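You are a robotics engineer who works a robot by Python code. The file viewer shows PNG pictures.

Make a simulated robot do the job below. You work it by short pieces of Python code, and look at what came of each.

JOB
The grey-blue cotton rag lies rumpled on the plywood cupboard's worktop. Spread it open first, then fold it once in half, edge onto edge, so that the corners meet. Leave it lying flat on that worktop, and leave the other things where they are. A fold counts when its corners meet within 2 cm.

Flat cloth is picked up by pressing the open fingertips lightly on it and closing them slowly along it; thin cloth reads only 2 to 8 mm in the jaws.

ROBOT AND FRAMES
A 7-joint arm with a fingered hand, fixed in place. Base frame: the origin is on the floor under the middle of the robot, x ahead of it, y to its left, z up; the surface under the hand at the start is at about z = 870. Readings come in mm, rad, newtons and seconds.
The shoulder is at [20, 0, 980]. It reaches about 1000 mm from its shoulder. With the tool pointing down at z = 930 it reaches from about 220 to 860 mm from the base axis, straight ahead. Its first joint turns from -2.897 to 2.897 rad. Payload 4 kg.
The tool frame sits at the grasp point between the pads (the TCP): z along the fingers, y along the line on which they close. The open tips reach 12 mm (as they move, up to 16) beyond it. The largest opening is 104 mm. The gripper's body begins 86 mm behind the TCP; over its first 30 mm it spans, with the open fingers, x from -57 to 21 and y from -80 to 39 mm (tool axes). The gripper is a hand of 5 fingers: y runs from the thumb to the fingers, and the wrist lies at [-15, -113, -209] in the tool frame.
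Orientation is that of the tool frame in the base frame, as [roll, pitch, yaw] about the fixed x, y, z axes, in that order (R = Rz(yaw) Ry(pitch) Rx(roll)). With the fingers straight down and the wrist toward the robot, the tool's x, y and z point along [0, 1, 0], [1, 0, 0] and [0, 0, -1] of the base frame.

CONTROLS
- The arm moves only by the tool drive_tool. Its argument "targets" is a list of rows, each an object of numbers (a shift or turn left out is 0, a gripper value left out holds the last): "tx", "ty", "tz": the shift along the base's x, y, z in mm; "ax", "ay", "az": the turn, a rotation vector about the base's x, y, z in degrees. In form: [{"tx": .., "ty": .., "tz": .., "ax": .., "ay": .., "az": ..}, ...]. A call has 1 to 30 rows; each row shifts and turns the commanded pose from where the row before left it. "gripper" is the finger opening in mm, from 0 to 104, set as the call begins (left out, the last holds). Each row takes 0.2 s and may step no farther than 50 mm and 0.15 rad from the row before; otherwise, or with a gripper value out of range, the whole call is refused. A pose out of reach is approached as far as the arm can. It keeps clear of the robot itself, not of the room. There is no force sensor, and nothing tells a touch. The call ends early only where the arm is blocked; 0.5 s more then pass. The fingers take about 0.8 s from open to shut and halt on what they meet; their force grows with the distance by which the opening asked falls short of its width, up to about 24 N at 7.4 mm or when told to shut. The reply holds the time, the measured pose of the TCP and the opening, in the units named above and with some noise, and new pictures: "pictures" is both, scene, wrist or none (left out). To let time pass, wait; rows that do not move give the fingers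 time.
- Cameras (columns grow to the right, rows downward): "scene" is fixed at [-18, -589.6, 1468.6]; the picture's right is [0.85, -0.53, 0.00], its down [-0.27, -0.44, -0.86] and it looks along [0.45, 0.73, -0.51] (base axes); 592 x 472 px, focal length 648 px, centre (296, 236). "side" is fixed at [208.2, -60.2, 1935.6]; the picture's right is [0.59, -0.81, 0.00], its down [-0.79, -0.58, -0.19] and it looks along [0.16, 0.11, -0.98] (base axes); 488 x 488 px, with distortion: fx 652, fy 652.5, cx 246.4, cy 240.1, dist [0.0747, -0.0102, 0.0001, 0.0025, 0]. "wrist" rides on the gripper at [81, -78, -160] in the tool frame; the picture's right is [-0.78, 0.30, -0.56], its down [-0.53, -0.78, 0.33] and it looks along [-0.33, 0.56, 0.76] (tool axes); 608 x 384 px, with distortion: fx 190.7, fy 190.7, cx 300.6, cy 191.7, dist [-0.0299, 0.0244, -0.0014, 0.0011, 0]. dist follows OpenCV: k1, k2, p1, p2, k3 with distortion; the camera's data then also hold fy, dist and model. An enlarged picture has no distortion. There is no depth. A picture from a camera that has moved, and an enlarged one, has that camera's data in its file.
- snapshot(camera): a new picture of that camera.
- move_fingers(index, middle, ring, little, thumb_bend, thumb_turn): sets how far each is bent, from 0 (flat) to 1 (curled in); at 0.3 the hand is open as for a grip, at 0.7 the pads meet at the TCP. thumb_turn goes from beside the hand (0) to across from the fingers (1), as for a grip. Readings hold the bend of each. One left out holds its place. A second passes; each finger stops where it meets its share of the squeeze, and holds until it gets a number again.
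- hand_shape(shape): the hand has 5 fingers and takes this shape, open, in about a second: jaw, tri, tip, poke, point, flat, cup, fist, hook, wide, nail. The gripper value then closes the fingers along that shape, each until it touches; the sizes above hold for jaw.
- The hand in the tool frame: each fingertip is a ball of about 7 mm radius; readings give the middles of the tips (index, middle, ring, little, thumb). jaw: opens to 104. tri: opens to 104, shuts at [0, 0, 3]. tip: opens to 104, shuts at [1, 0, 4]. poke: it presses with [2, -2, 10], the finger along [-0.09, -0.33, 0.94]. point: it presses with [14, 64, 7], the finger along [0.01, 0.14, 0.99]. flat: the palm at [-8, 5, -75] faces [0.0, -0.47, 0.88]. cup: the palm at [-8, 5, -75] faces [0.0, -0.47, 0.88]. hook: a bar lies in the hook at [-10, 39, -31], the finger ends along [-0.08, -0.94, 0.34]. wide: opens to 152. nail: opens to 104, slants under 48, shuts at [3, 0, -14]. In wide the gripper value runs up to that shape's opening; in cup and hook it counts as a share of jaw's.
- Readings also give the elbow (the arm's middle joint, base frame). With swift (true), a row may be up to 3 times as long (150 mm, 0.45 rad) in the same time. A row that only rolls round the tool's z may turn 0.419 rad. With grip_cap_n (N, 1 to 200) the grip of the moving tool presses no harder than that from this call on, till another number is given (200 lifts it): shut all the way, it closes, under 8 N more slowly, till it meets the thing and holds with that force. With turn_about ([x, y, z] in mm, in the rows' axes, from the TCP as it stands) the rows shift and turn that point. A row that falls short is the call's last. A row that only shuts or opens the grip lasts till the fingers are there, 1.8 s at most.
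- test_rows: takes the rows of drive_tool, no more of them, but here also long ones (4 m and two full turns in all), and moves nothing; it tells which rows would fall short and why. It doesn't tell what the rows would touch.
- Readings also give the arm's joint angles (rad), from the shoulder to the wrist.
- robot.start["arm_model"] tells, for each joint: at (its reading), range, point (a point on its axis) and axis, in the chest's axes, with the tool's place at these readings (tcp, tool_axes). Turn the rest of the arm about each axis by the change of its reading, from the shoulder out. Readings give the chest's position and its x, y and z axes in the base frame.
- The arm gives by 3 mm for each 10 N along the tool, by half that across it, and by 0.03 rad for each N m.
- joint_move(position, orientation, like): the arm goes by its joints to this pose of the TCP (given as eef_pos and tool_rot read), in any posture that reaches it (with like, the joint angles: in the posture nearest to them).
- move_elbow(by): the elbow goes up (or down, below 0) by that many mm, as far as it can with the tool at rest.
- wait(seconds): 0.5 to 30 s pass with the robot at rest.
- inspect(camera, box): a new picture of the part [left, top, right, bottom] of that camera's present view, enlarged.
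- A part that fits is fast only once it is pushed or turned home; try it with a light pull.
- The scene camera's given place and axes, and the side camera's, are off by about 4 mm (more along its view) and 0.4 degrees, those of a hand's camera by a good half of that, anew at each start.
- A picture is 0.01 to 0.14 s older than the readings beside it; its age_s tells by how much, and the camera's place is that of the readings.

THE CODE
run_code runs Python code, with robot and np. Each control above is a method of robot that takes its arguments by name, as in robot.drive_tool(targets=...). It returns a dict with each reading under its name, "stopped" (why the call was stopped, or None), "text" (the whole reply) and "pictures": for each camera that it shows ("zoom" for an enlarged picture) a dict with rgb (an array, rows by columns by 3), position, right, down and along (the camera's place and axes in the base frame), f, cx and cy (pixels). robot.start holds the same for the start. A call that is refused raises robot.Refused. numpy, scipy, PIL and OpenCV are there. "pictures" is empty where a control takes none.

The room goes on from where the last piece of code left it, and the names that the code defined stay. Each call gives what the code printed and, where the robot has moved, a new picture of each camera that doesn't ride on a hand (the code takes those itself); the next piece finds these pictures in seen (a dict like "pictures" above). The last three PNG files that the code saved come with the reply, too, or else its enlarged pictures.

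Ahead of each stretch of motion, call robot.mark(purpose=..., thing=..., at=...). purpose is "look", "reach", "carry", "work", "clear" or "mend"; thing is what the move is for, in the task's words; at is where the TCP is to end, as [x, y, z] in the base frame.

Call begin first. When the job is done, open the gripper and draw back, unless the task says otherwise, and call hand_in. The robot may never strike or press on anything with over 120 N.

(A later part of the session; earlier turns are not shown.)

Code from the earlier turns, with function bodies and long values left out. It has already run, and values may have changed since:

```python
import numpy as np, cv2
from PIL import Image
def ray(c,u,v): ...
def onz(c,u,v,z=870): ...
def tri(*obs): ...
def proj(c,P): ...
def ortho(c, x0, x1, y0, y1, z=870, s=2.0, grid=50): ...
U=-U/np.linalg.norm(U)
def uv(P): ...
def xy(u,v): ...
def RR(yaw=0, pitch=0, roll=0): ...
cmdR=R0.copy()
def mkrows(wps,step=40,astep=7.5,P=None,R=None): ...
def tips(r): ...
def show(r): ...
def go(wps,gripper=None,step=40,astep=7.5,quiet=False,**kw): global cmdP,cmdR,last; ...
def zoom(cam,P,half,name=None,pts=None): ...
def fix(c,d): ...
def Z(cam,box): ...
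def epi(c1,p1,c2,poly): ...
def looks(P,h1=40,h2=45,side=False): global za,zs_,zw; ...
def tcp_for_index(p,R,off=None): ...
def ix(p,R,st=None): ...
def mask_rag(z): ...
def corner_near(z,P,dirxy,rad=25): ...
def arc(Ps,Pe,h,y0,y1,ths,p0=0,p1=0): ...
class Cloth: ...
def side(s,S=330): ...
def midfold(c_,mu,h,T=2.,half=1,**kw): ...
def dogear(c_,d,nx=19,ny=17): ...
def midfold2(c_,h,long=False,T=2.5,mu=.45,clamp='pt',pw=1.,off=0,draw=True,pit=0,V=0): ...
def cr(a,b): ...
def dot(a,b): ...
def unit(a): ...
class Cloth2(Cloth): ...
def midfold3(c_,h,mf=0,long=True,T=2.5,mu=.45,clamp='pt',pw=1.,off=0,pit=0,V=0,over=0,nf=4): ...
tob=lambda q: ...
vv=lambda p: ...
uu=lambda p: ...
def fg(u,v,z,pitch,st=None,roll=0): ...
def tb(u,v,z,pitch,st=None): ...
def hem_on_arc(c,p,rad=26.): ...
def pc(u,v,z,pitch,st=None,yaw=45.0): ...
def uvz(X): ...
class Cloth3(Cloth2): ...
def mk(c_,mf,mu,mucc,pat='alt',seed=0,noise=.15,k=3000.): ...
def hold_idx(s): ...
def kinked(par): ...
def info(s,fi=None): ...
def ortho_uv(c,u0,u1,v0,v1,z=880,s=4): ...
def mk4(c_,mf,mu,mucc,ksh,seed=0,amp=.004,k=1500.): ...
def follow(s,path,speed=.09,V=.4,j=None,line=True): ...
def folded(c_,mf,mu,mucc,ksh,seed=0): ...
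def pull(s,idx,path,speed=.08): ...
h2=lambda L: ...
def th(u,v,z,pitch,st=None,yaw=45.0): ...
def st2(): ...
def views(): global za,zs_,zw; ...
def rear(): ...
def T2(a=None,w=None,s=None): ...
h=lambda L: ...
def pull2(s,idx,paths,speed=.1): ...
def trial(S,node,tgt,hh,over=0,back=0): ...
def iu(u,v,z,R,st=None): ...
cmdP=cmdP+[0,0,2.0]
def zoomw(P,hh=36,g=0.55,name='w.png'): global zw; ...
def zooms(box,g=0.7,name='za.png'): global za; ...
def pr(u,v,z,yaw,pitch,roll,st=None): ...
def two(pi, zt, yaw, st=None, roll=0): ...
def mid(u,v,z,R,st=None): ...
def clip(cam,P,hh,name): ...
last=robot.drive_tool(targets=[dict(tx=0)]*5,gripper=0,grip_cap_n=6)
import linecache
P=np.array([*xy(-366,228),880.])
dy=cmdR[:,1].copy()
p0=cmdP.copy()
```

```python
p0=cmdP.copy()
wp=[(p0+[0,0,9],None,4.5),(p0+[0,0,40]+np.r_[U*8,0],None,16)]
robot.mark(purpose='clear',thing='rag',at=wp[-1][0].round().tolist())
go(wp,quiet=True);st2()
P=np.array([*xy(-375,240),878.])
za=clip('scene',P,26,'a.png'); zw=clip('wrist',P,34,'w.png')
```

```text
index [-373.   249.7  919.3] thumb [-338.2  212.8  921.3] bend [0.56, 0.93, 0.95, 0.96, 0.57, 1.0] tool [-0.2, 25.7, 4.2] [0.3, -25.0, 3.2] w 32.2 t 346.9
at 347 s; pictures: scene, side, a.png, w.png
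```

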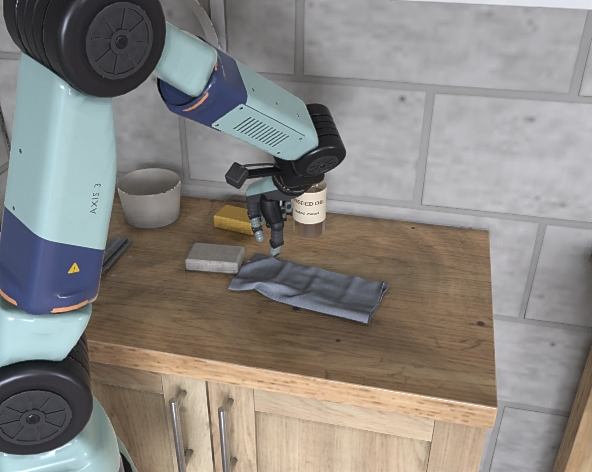

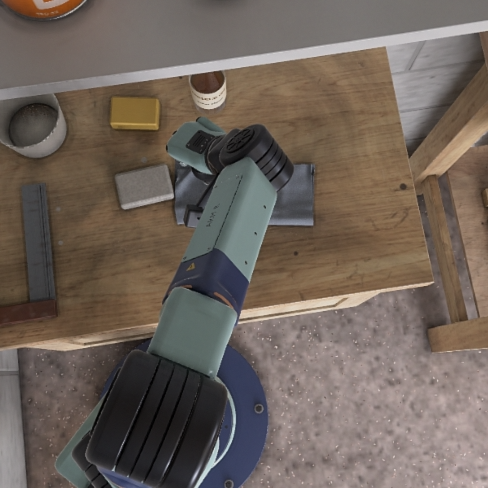

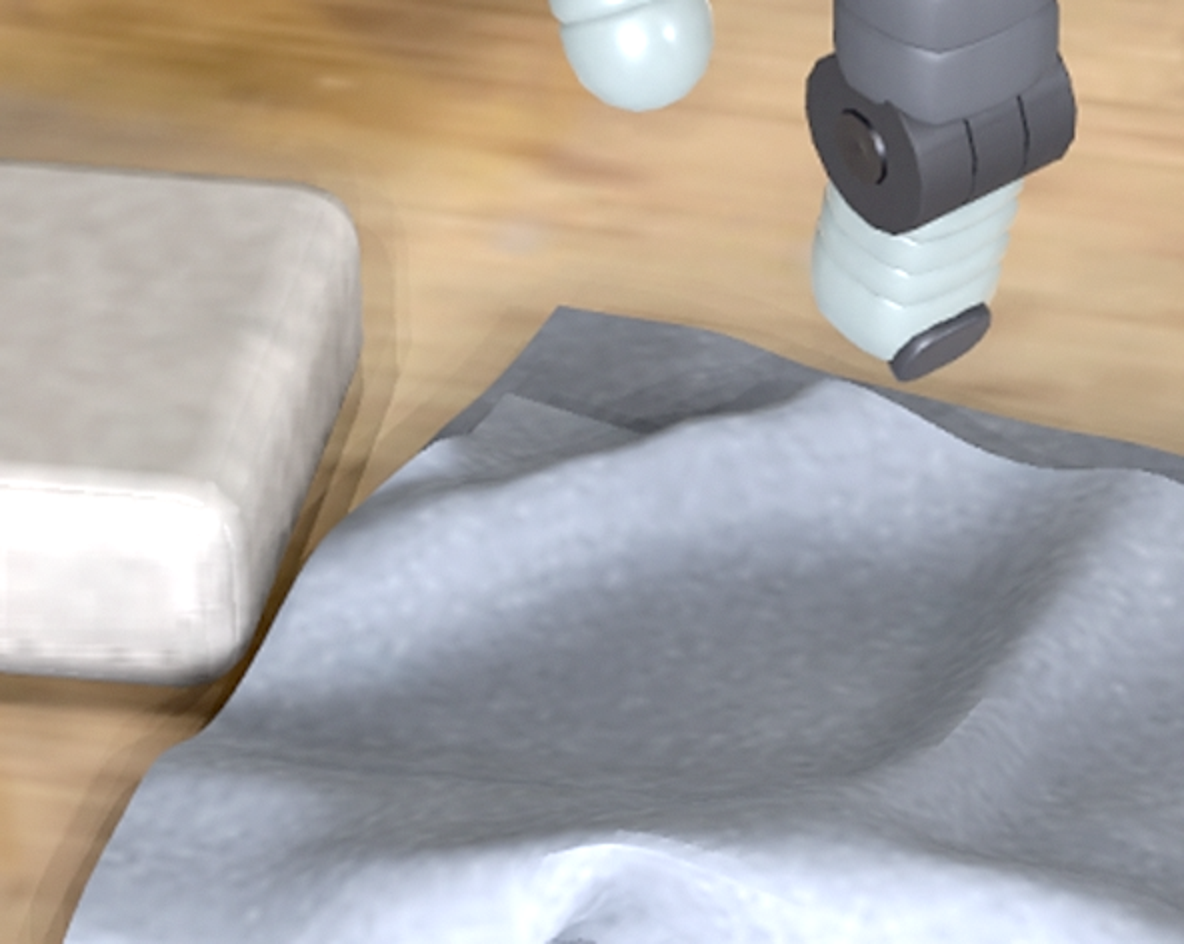

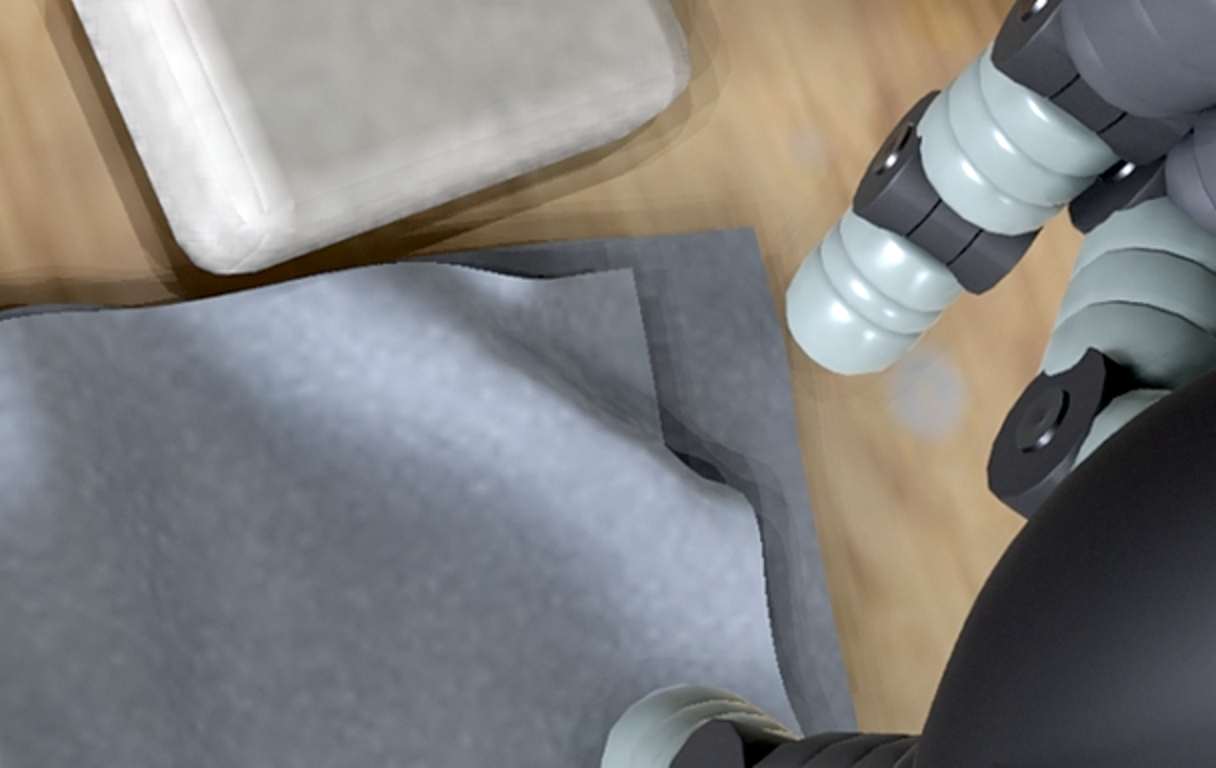

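```python
Cc,e1=T2((507,393),(633,268));Dd,e2=T2((560,305),(753,227));print(Cc,e1,Dd,e2,Cc-Dd,np.linalg.norm(Cc-Dd))
print('ridge@hem',T2((828,378),(748,500)),'ridge@left',T2((318,550),(400,262)))
print('index',T2((637,35),(848,313)),np.round(uvz(tips(last)[0]),1))
hs=h([(828,378),(900,405),(970,445),(1040,467),(1120,469),(1184,484)])
for p in h([(760,540),(765,590),(775,660),(795,725)]):
    X,e=epi(zw,p,za,hs);print('hem',p,np.round(uvz(X),1),e)
hs=h([(65,944),(110,840),(155,765),(200,733),(240,680),(280,610),(318,550),(380,490),(440,442),(470,432),(507,393)])
for p in h([(10,320),(100,311),(200,299),(280,280),(340,269),(400,262),(460,266),(520,278),(570,277)]):
    X,e=epi(zw,p,za,hs);print('left',p,np.round(uvz(X),1),e)
za=clip('scene',np.r_[xy(-285,195),880],70,'a.png');zw=clip('wrist',np.r_[xy(-350,200),880],70,'w.png')
```

```text
[-386.8  245.3  881.5] [0.5, 0.5] [-387.6  264.   879.4] [0.7, 0.7] [  0.8 -18.7   2.1] 18.83454273402993
ridge@hem (array([-357.6,  247.5,  885.6]), [1.6, 1.6]) ridge@left (array([-395.4,  219.4,  879.6]), [0.8, 0.8])
index (array([-371.3,  238.2,  926.1]), [1.0, 1.0]) [-373.   249.7  919.3]
hem (380.0, 270.0) [-354.6  244.2  888.7] [0.0, 0.0]
hem (382.5, 295.0) [-349.6  243.1  888.2] [0.0, 0.0]
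hem (387.5, 330.0) [-342.2  243.8  884.2] [0.0, 0.0]
hem (397.5, 362.5) [-334.8  244.9  881.8] [0.0, 0.0]
left (5.0, 160.0) [-398.3  179.7  881.8] [0.0, 0.0]
left (50.0, 155.5) [-397.6  188.6  879.2] [0.0, 0.0]
left (100.0, 149.5) [-396.1  197.9  880.2] [0.0, 0.0]
left (140.0, 140.0) [-395.9  206.2  880.6] [0.0, 0.0]
left (170.0, 134.5) [-395.2  212.2  881.5] [0.0, 0.0]
left (200.0, 131.0) [-394.3  218.6  881.9] [0.0, 0.0]
left (230.0, 133.0) [-392.2  224.3  882.9] [0.0, 0.0]
left (260.0, 139.0) [-389.1  229.8  884.4] [0.0, 0.0]
left (285.0, 138.5) [-388.   236.7  882.1] [0.0, 0.0]
at 347 s; pictures: a.png, w.png
```

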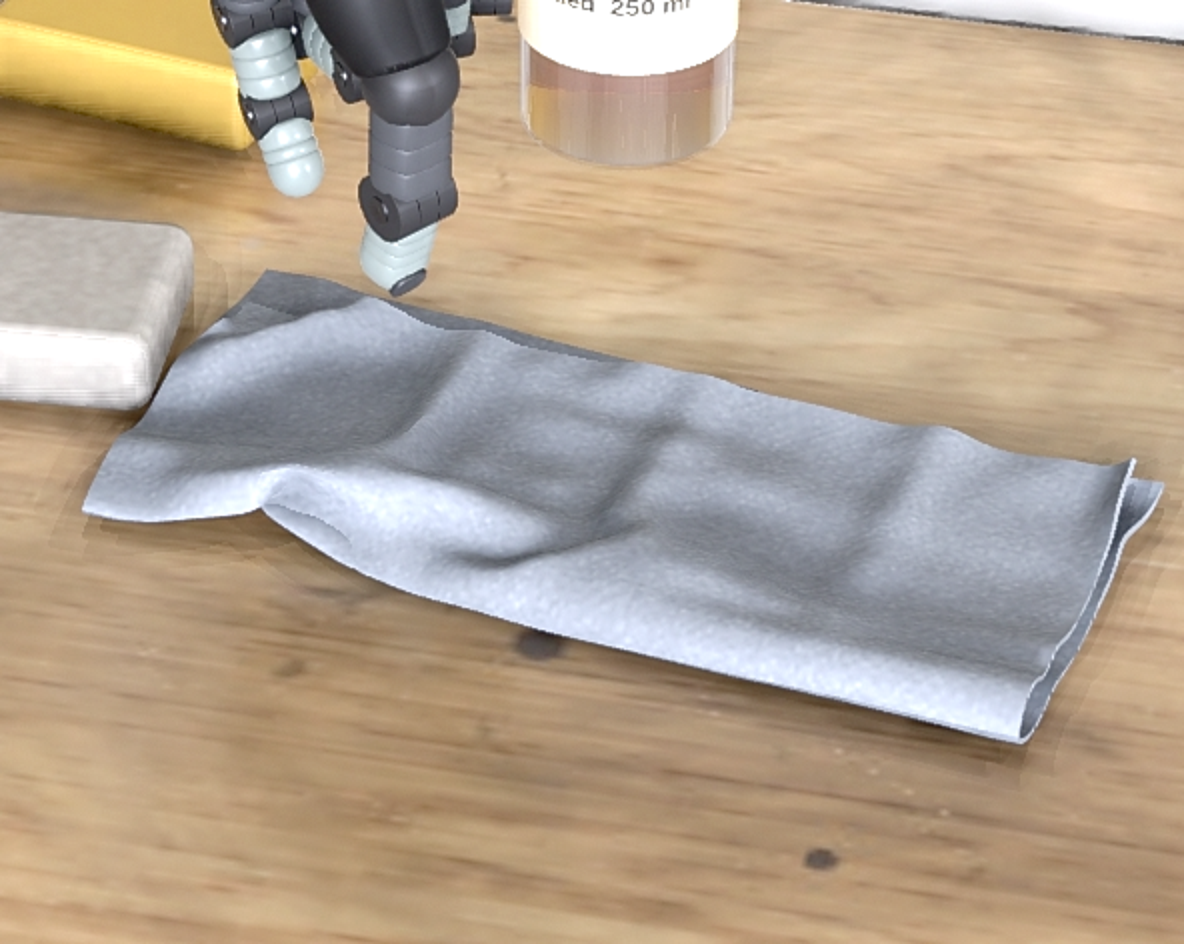

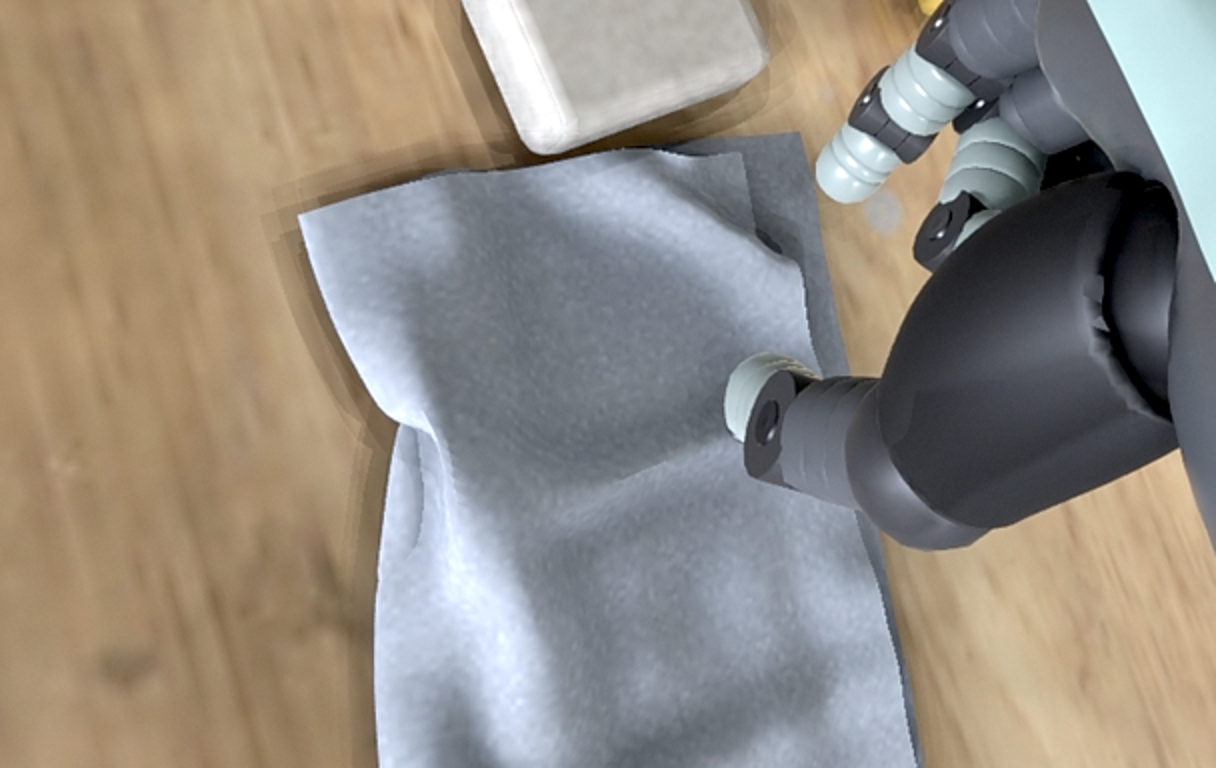

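```python
P=np.array([*xy(-385,256),877.])
za=clip('scene',P,12,'a.png');zs_=clip('side',P,18,'s.png');zw=clip('wrist',P,16,'w.png')
```

```text
at 347 s; pictures: a.png, s.png, w.png
```

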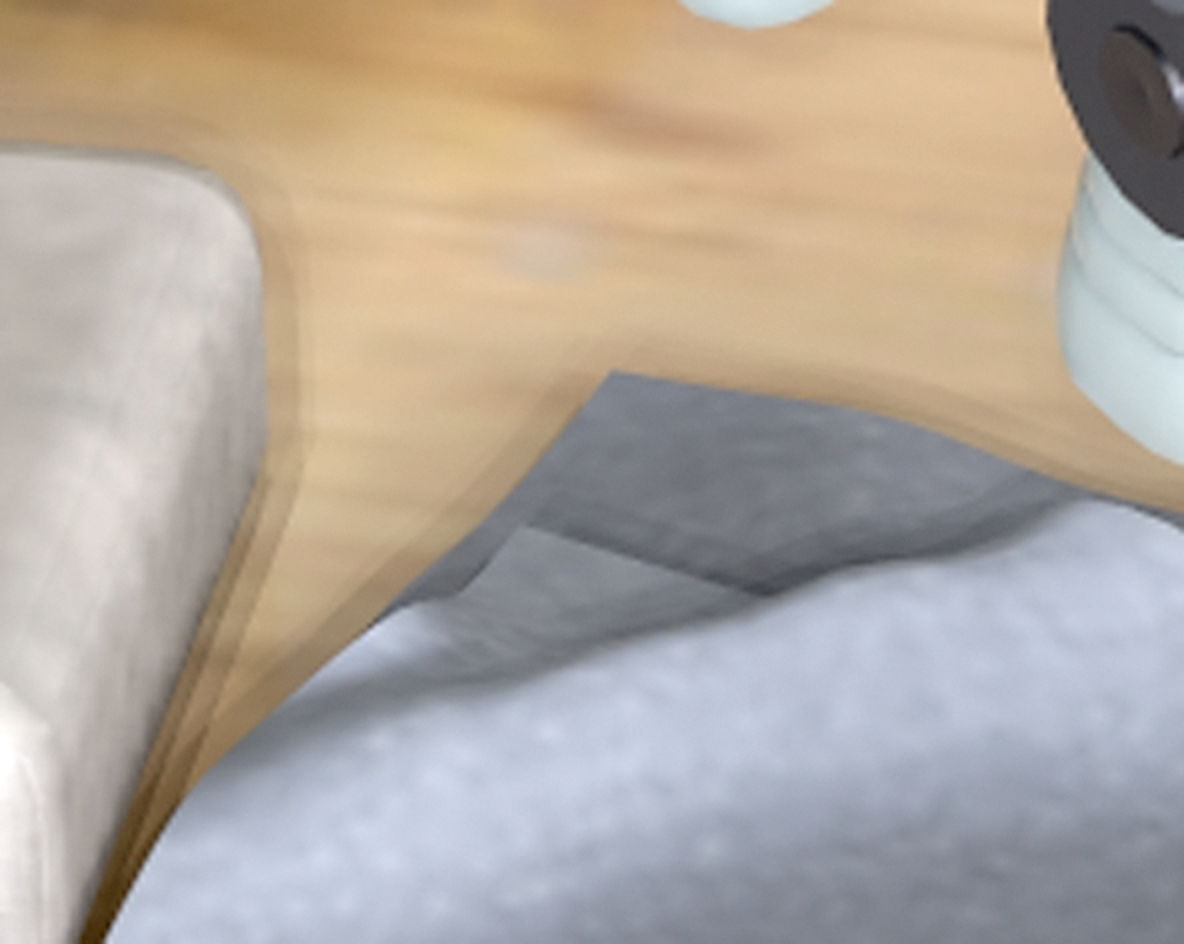

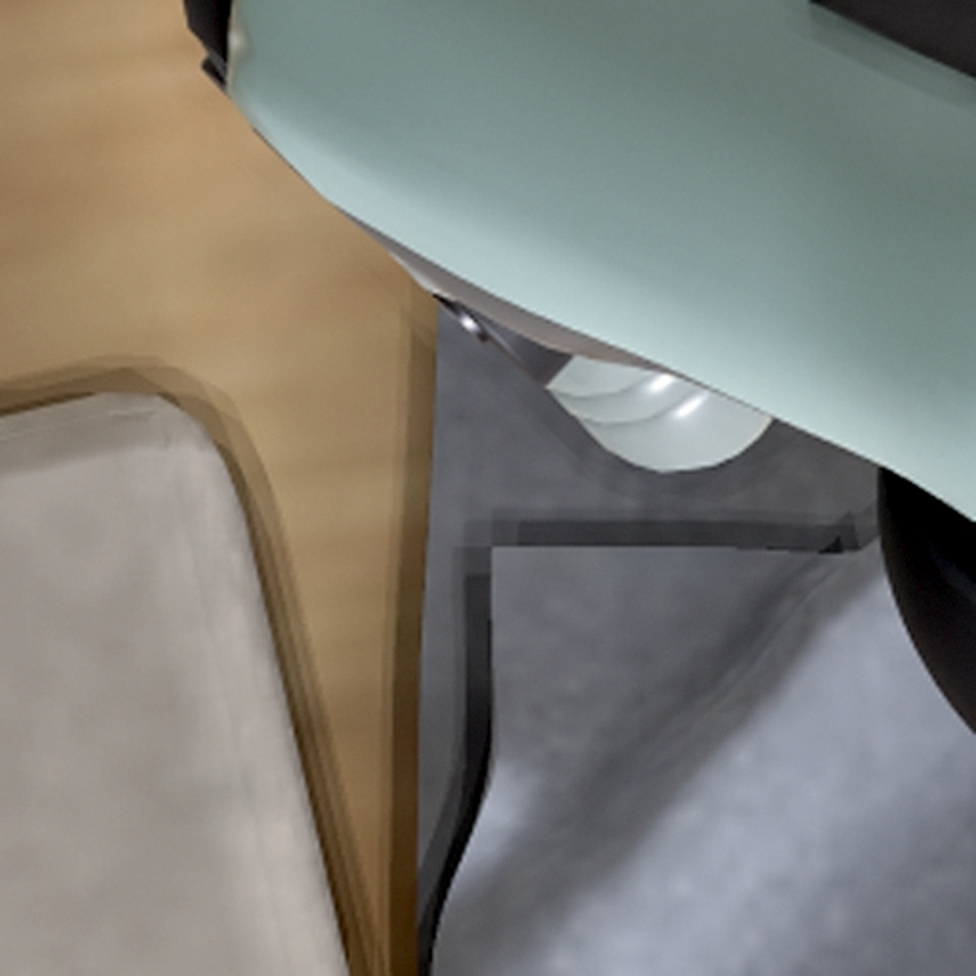

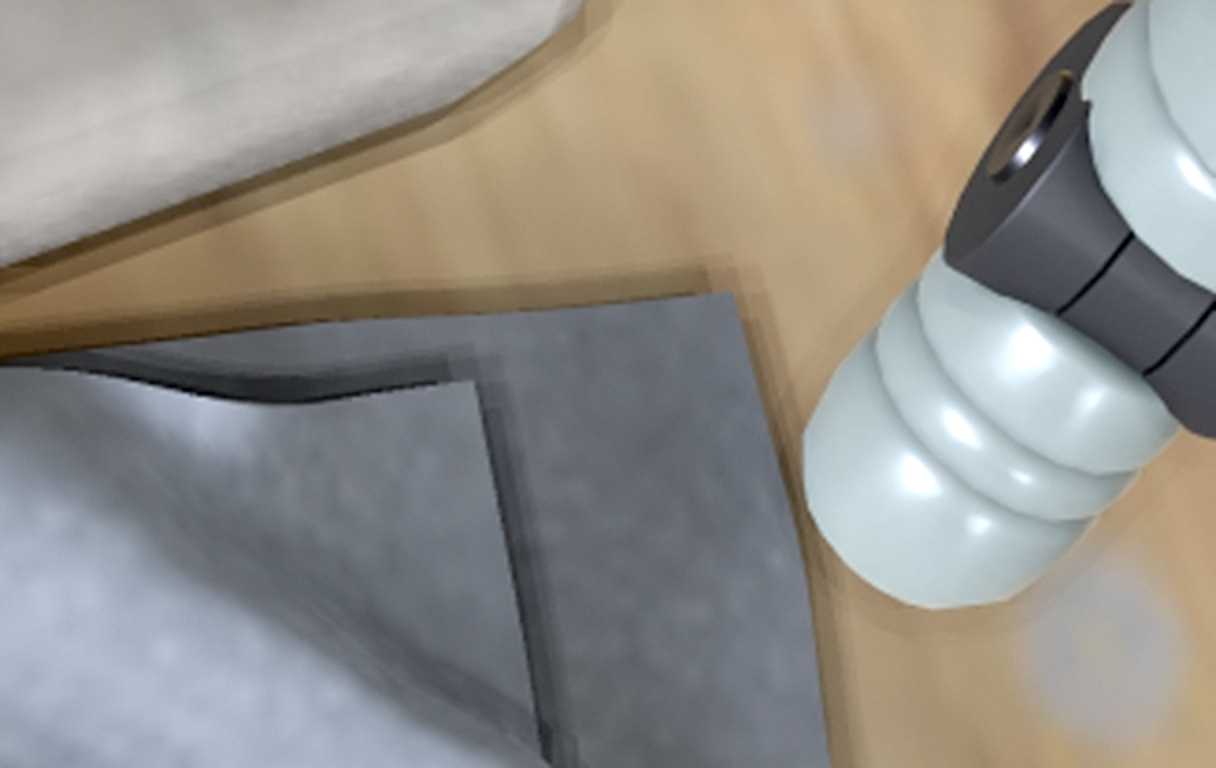

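```python
Cc,e1=T2((524,526),(474,380));Dd,e2=T2((613,371),(734,292));print(Cc,e1,Dd,e2,Cc-Dd,np.linalg.norm(Cc-Dd))
print('C ss',T2((524,526),None,(491,546)),'C ws',T2(None,(474,380),(491,546)))
for z in (873,875,877):
    d1=uvz(onz(za,613/2,371/2,z));d2=uvz(onz(zw,734/2,292/2,z))
    for dz in (1,2,3,4):
        c1=uvz(onz(za,524/2,526/2,z+dz));c2=uvz(onz(zw,474/2,380/2,z+dz))
        print(z,dz,np.round(np.array(c1)-d1,1),np.round(np.array(c2)-d2,1))
print([k for k in zw if k!='rgb'],zw['f'],np.round(uvz(zw['position']),1))
```

```text
[-386.8  245.2  881.5] [0.6, 0.6] [-387.7  264.2  879.2] [0.6, 0.6] [  0.9 -19.    2.3] 19.15985386165562
C ss (array([-387.4,  253.1,  876.7]), [1.2, 1.2]) C ws (array([-388.7,  259. ,  859.1]), [1.3, 1.3])
873 1 [  0.4 -17.4   1. ] [  0.8 -18.8   1. ]
873 2 [  0.9 -18.9   2. ] [  1.  -19.4   2. ]
873 3 [  1.4 -20.4   3. ] [  1.1 -20.    3. ]
873 4 [  1.9 -21.9   4. ] [  1.2 -20.6   4. ]
875 1 [  0.4 -17.3   1. ] [  0.9 -18.5   1. ]
875 2 [  0.9 -18.8   2. ] [  1.  -19.1   2. ]
875 3 [  1.4 -20.2   3. ] [  1.1 -19.8   3. ]
875 4 [  1.9 -21.7   4. ] [  1.3 -20.4   4. ]
877 1 [  0.4 -17.2   1. ] [  0.8 -18.4   1. ]
877 2 [  0.9 -18.7   2. ] [  1. -19.   2.]
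877 3 [  1.4 -20.2   3. ] [  1.1 -19.6   3. ]
877 4 [  1.9 -21.7   4. ] [  1.2 -20.2   4. ]
['position', 'right', 'down', 'along', 'f', 'cx', 'cy', 'age_s'] 2282.2 [-361.9  120.  1083.4]
at 347 s; pictures: none, as the robot has not moved
```

```python
Image.open('sim.png').save('p1.png')
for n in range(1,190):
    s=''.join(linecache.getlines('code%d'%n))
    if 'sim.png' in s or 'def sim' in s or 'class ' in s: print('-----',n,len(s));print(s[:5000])
```

```text
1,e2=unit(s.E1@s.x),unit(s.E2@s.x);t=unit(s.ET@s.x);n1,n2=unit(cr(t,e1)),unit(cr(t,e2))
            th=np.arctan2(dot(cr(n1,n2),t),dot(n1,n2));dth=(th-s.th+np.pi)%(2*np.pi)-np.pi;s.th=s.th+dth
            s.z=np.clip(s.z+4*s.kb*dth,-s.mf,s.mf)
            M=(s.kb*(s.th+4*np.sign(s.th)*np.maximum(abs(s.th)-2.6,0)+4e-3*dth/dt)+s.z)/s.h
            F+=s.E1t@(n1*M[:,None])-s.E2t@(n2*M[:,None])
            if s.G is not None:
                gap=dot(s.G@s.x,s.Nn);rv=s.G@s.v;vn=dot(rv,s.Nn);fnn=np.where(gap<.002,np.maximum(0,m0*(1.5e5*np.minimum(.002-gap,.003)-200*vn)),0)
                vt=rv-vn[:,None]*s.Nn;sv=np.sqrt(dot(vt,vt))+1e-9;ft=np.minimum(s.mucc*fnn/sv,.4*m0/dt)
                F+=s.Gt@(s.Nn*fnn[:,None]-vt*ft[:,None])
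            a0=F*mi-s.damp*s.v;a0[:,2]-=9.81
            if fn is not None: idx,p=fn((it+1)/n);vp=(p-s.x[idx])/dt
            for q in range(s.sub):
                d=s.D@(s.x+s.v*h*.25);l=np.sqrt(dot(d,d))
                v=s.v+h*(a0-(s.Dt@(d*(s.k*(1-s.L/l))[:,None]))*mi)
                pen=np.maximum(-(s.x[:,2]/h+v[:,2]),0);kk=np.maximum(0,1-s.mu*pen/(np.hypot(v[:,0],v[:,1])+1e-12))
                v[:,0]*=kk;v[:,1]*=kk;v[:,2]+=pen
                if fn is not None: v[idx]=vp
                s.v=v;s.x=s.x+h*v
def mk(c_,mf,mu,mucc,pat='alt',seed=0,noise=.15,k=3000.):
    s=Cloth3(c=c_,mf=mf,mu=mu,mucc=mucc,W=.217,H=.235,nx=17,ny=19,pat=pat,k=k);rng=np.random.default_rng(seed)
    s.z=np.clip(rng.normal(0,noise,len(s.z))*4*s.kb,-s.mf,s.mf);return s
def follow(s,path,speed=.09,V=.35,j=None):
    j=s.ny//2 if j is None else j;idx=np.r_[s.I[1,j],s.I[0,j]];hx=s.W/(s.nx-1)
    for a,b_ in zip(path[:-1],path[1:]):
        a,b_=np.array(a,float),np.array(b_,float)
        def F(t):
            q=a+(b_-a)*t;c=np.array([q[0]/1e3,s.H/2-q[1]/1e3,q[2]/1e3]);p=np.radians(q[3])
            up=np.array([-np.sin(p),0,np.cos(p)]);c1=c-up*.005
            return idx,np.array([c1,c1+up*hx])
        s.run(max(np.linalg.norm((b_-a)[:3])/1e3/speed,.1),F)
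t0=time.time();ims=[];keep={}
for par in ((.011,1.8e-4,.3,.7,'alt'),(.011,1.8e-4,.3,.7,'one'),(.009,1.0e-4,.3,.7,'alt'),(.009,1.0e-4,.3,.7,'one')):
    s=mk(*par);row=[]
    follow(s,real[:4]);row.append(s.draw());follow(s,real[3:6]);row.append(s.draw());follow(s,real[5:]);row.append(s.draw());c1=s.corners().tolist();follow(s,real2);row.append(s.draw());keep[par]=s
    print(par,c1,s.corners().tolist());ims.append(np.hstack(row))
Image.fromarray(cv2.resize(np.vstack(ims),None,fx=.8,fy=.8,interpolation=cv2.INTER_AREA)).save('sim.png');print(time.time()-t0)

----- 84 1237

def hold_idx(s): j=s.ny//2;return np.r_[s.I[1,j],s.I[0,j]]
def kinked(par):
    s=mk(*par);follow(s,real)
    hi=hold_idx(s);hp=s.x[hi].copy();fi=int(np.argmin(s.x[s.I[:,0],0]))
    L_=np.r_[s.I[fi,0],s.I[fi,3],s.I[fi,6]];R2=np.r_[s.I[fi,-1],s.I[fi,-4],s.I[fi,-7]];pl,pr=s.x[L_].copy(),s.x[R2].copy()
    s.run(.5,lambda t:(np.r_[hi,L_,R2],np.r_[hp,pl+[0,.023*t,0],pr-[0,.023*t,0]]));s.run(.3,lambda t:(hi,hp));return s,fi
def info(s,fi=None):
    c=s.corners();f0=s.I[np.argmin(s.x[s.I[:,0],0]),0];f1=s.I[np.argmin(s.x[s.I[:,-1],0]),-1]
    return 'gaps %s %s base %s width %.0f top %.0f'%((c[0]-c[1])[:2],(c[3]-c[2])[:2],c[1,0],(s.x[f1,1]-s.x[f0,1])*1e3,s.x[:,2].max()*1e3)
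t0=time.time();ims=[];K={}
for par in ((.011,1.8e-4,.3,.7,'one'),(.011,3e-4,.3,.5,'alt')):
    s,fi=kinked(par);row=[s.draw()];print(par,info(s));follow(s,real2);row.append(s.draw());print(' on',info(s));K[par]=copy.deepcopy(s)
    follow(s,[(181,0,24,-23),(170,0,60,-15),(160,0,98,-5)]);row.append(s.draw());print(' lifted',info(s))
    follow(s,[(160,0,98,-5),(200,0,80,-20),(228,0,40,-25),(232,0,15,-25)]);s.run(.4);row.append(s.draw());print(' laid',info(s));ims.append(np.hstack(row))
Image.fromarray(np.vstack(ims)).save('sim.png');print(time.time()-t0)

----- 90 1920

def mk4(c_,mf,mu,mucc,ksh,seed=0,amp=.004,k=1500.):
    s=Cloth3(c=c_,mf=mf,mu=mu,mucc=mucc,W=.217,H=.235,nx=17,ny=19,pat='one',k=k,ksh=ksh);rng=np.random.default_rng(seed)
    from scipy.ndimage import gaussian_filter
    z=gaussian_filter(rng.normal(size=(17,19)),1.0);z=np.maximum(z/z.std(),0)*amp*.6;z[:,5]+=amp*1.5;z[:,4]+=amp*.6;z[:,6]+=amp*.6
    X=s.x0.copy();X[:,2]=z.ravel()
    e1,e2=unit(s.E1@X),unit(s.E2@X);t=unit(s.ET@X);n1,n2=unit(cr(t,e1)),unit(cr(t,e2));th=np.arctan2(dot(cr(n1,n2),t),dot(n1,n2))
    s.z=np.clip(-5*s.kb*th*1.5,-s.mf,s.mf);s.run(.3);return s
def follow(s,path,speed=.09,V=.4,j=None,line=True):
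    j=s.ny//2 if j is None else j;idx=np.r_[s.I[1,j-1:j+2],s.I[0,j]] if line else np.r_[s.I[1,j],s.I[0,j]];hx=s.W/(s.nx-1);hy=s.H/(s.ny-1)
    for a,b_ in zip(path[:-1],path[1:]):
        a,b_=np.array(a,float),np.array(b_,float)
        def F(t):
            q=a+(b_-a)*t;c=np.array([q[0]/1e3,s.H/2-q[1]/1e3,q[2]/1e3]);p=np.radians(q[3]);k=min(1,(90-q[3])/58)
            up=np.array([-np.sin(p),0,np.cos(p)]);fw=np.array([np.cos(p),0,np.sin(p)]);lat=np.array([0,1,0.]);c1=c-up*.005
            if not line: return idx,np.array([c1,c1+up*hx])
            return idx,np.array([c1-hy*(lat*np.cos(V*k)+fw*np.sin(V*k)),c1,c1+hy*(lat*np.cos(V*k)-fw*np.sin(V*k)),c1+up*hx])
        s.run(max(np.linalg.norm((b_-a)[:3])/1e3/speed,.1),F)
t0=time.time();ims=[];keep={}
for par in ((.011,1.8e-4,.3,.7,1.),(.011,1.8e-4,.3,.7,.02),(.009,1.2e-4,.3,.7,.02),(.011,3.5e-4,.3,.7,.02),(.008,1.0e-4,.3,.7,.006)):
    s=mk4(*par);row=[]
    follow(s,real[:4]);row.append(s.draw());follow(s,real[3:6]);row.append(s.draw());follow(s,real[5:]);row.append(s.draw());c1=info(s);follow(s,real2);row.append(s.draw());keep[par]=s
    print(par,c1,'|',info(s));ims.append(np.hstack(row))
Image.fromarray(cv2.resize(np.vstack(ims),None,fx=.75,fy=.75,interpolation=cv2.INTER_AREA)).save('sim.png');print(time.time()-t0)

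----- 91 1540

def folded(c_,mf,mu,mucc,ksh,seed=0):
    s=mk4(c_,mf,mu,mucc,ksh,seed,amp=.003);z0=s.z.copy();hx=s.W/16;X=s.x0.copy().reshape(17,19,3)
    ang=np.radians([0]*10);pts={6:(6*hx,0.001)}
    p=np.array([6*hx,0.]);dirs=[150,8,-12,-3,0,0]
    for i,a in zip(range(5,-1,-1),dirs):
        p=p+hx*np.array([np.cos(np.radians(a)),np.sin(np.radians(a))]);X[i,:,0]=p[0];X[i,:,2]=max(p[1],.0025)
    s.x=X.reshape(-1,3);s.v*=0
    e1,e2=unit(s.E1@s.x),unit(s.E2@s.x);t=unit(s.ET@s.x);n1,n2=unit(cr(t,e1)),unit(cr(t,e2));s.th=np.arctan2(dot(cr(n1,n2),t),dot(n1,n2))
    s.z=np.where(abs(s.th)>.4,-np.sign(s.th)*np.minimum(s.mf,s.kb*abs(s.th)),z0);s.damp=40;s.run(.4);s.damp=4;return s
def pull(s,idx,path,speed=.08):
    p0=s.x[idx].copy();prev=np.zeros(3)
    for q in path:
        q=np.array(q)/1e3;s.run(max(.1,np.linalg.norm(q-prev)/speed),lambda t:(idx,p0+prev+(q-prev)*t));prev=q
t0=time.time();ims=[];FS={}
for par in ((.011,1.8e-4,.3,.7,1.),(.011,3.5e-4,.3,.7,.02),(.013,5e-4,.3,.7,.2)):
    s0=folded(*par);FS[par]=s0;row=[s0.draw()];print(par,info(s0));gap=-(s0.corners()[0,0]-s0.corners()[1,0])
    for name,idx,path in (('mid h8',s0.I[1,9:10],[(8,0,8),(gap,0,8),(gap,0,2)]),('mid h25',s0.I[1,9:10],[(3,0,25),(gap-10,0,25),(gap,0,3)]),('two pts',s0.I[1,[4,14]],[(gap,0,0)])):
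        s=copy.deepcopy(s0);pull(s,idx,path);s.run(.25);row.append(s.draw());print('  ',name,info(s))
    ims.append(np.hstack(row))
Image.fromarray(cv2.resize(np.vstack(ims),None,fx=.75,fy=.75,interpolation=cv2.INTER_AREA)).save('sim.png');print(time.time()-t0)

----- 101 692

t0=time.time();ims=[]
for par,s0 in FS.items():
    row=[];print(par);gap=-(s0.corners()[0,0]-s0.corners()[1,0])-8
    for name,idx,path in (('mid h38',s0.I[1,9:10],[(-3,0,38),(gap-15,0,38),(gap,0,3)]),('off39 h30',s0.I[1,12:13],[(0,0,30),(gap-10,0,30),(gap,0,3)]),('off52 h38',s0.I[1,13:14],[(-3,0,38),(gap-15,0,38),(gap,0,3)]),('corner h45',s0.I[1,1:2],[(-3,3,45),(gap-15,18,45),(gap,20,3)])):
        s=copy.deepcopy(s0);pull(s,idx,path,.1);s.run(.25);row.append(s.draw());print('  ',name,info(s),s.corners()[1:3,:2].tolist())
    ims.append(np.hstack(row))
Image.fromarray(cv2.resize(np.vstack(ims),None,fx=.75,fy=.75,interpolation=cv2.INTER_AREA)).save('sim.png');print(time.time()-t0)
at 347 s; pictures: p1.png
```

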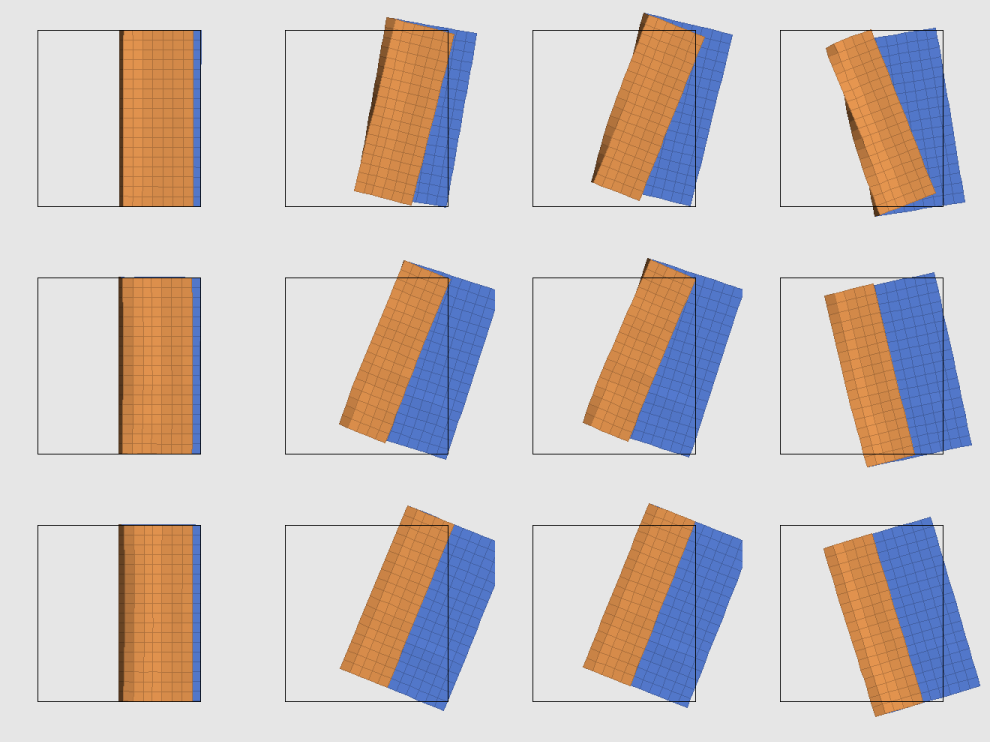

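```python
import time,copy
def state(c_,mf,mu,mucc,ksh,pat='one',nj=3):
    s=Cloth3(c=c_,mf=mf,mu=mu,mucc=mucc,W=.213,H=.230,nx=16,ny=17,pat=pat,k=1500.,ksh=ksh);hx=s.W/15;X=s.x0.copy().reshape(16,17,3)
    p=np.array([8*hx,0.])
    for i,a in zip(range(7,-1,-1),[92,-5,-22,-18,-5,0,0,0]):
        p=p+hx*np.array([np.cos(np.radians(a)),np.sin(np.radians(a))]);X[i,:,0]=p[0];X[i,:,2]=max(p[1],.0025)
    s.x=X.reshape(-1,3);s.v*=0
    e1,e2=unit(s.E1@s.x),unit(s.E2@s.x);t=unit(s.ET@s.x);n1,n2=unit(cr(t,e1)),unit(cr(t,e2));s.th=np.arctan2(dot(cr(n1,n2),t),dot(n1,n2))
    s.z=np.where(abs(s.th)>.6,-np.sign(s.th)*np.minimum(s.mf,s.kb*abs(s.th)),0);s.damp=30;s.run(.2)
    I=s.I;idx=np.r_[I[8,:nj],I[7,:nj],I[6,:nj],I[0,8:],I[15,8:]];p0=s.x[idx].copy()
    def F(t):
        p=p0.copy();a=np.radians(92+86*t);b=np.radians(-5+15*t)
        p[nj:2*nj]=p0[:nj]+hx*np.array([np.cos(a),0,np.sin(a)]);p[2*nj:3*nj]=p[nj:2*nj]+hx*np.array([np.cos(b),0,np.sin(b)]);return idx,p
    s.run(.4,F);s.run(.1,lambda t:F(1));s.damp=6;s.run(.3);return s
def inf(s):
    c=s.x[[s.I[0,0],s.I[-1,0],s.I[-1,-1],s.I[0,-1]]]*1e3
    return 'C-D %s B-A %s D %s A %s top %.0f'%(np.round(c[0]-c[1]),np.round(c[3]-c[2]),np.round(c[1,:2]),np.round(c[2,:2]),s.x[:,2].max()*1e3)
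t0=time.time();ST={};ims=[]
for par in ((.011,1.8e-4,.3,.7,.02),(.011,3.5e-4,.3,.7,.02),(.013,5e-4,.3,.7,.2),(.013,3e-4,.3,.7,.02)):
    s=state(*par);ST[par]=s;print(par,inf(s));row=[s.draw()]
    s2=copy.deepcopy(s);pull(s2,s2.I[1,1:2],[(0,0,15),(15,0,20),(20,0,3)]);s2.run(.2);print('  low',inf(s2));row.append(s2.draw());ims.append(np.vstack(row))
Image.fromarray(np.hstack(ims)).save('sim.png');print(time.time()-t0)
```

```text
(0.011, 0.00018, 0.3, 0.7, 0.02) C-D [-13.  -5.   2.] B-A [-1. -5.  2.] D [213.   0.] A [213. 230.] top 14
  low C-D [-7. -5.  2.] B-A [ 2. -4.  2.] D [224.   1.] A [211. 230.] top 14
(0.011, 0.00035, 0.3, 0.7, 0.02) C-D [-11.  -4.   2.] B-A [-1. -5.  2.] D [213.   0.] A [213. 230.] top 14
  low C-D [-3. -4.  1.] B-A [ 3. -3.  1.] D [222.   0.] A [211. 230.] top 14
(0.013, 0.0005, 0.3, 0.7, 0.2) C-D [-13.  -5.   2.] B-A [-0. -6.  2.] D [212.   0.] A [213. 230.] top 14
  low C-D [-5. -4.  2.] B-A [ 3. -3.  2.] D [225.  -1.] A [210. 229.] top 14
(0.013, 0.0003, 0.3, 0.7, 0.02) C-D [-13.  -5.   2.] B-A [-1. -5.  2.] D [213.   0.] A [213. 230.] top 14
  low C-D [-8. -5.  2.] B-A [ 2. -5.  2.] D [226.   1.] A [210. 231.] top 14
24.358142137527466
at 347 s; pictures: sim.png
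```

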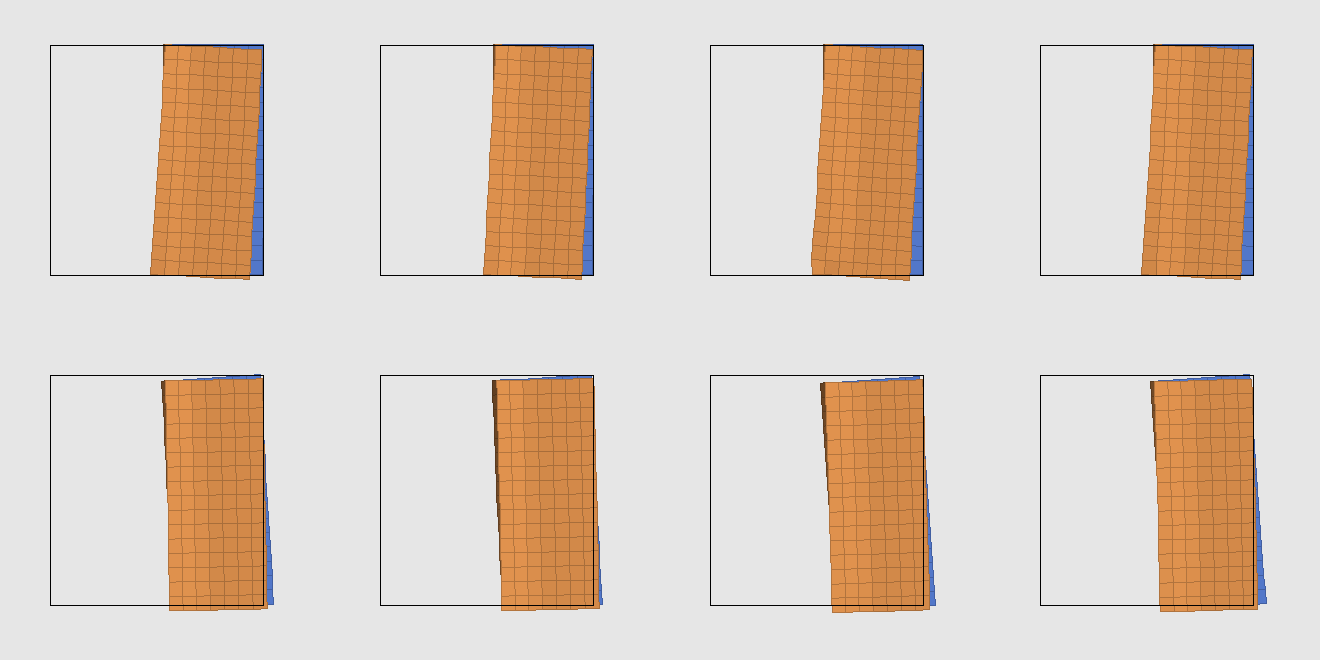

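```python
t0=time.time();ims=[]
paths={'h45':[(-6,3,30),(0,8,45),(14,10,45),(18,3,20),(18,0,3)],
       'h70':[(-12,4,40),(-16,14,70),(0,16,72),(16,12,55),(18,3,20),(18,0,3)],
       'h100':[(-12,4,40),(-30,22,80),(-30,35,100),(-5,32,95),(16,16,62),(18,3,20),(18,0,3)]}
for par,s0 in list(ST.items())[1:3]:
    print(par);row=[]
    for nm,pa in paths.items():
        s=copy.deepcopy(s0);ix_=s.I[1,1:2]
        h_=len(pa)-3;pull(s,ix_,pa[:h_],.1);a=inf(s);Lz=s.x[s.I[7,0]]*1e3;row.append(s.draw())
        pull(s,ix_,[np.array(q)-np.array(pa[h_-1]) for q in pa[h_:]],.1);s.run(.2);row.append(s.draw());print('  ',nm,'mid',a,'L',Lz.round(),'\n       end',inf(s))
    ims.append(np.hstack(row))
Image.fromarray(cv2.resize(np.vstack(ims),None,fx=.7,fy=.7,interpolation=cv2.INTER_AREA)).save('sim.png');print(time.time()-t0)
```

```text
(0.011, 0.00035, 0.3, 0.7, 0.02)
   h45 mid C-D [-12.   5.  54.] B-A [ 2. -7.  2.] D [213.   0.] A [213. 230.] top 54 L [111.  -1.  14.] 
       end C-D [-5. -5.  2.] B-A [ 5. -5.  2.] D [226.   2.] A [210. 231.] top 14
   h70 mid C-D [-16.  14.  82.] B-A [  7. -12.   2.] D [218.   0.] A [212. 230.] top 82 L [127.  -2.  21.] 
       end C-D [-5. -6.  2.] B-A [ 7. -6.  2.] D [227.   1.] A [210. 230.] top 14
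   h100 mid C-D [-19.  32. 107.] B-A [  9. -15.   2.] D [216.   0.] A [213. 230.] top 107 L [137.   5.  35.] 
       end C-D [-5. -7.  2.] B-A [ 8. -6.  2.] D [226.   2.] A [211. 231.] top 14
(0.013, 0.0005, 0.3, 0.7, 0.2)
   h45 mid C-D [-15.   5.  55.] B-A [ 4. -7.  2.] D [214.  -0.] A [213. 230.] top 55 L [109.  -1.  13.] 
       end C-D [-9. -6.  2.] B-A [ 4. -5.  2.] D [228.   1.] A [209. 230.] top 14
   h70 mid C-D [-27.  18.  87.] B-A [ 8. -8.  2.] D [224.  -2.] A [211. 227.] top 87 L [125.  -7.  23.] 
       end C-D [-8. -5.  2.] B-A [ 3. -5.  2.] D [228.   0.] A [209. 229.] top 14
   h100 mid C-D [-30.  34. 111.] B-A [  9. -10.   2.] D [223.  -1.] A [211. 229.] top 111 L [140.   1.  33.] 
       end C-D [-8. -6.  2.] B-A [ 4. -5.  2.] D [228.   0.] A [210. 230.] top 14
45.772326707839966
at 347 s; pictures: sim.png
```

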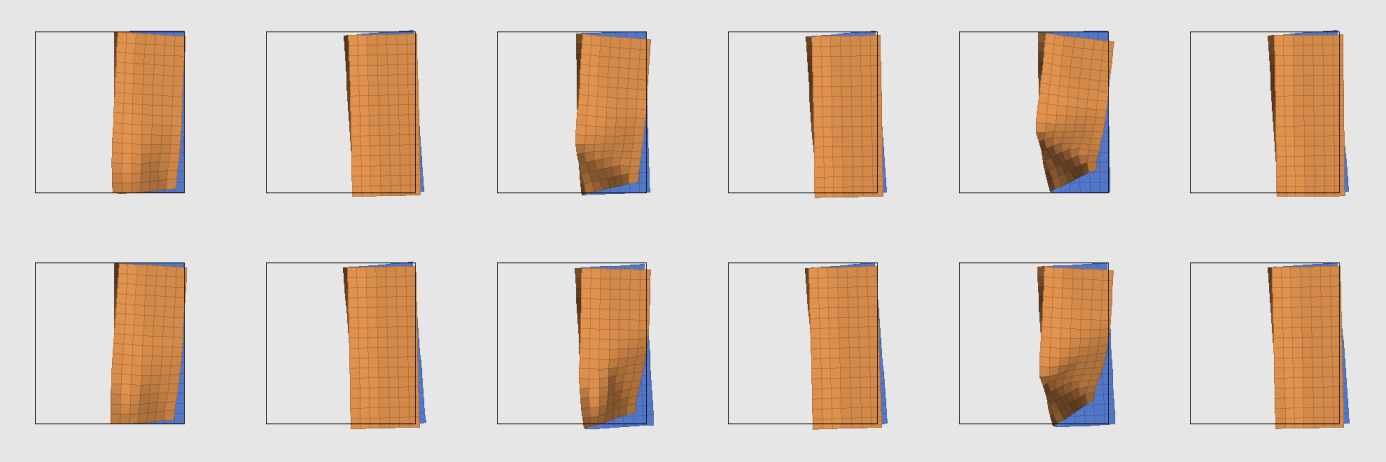

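```python
a_=np.array([0.2,12.8,3.2]);b_=np.array([0.3,-13.6,3.0])
def th(u,v,z,R,st=None):
    P=np.r_[xy(u,v),z]-R@b_;return (P,R,st) if st else (P,R)
R1=RR(70,17)
wp=[th(-374,227,905,R1,14),th(-376,229.5,892,R1,13),th(-376.3,230,880.2,R1,4)]
rows,_,_=mkrows(wp);print(len(rows),robot.test_rows(targets=rows)['text'][:60],np.round(uvz(wp[-1][0]+R1@a_),1))
robot.mark(purpose='mend',thing='rag',at=wp[-1][0].round().tolist())
go(wp,gripper=14,quiet=True);st2();print(last['joint angles'])
P=np.array([*xy(-380,245),880.])
za=clip('scene',P,24,'a.png'); zw=clip('wrist',P,34,'w.png');zs_=clip('side',P,26,'s.png')
```

```text
9 every row is in reach
fingertips at the last pose, as now be [-387.2  252.9  887.7]
index [-386.1  255.   888.1] thumb [-373.   229.4  879.3] bend [0.64, 0.93, 0.95, 0.96, 0.64, 1.0] tool [0.6, 14.5, 3.3] [-0.1, -15.6, 3.3] w 14.2 t 349.1
[0.424, 0.335, 0.644, 2.166, -1.822, -0.62, 0.96]
at 349 s; pictures: scene, side, a.png, w.png, s.png
```

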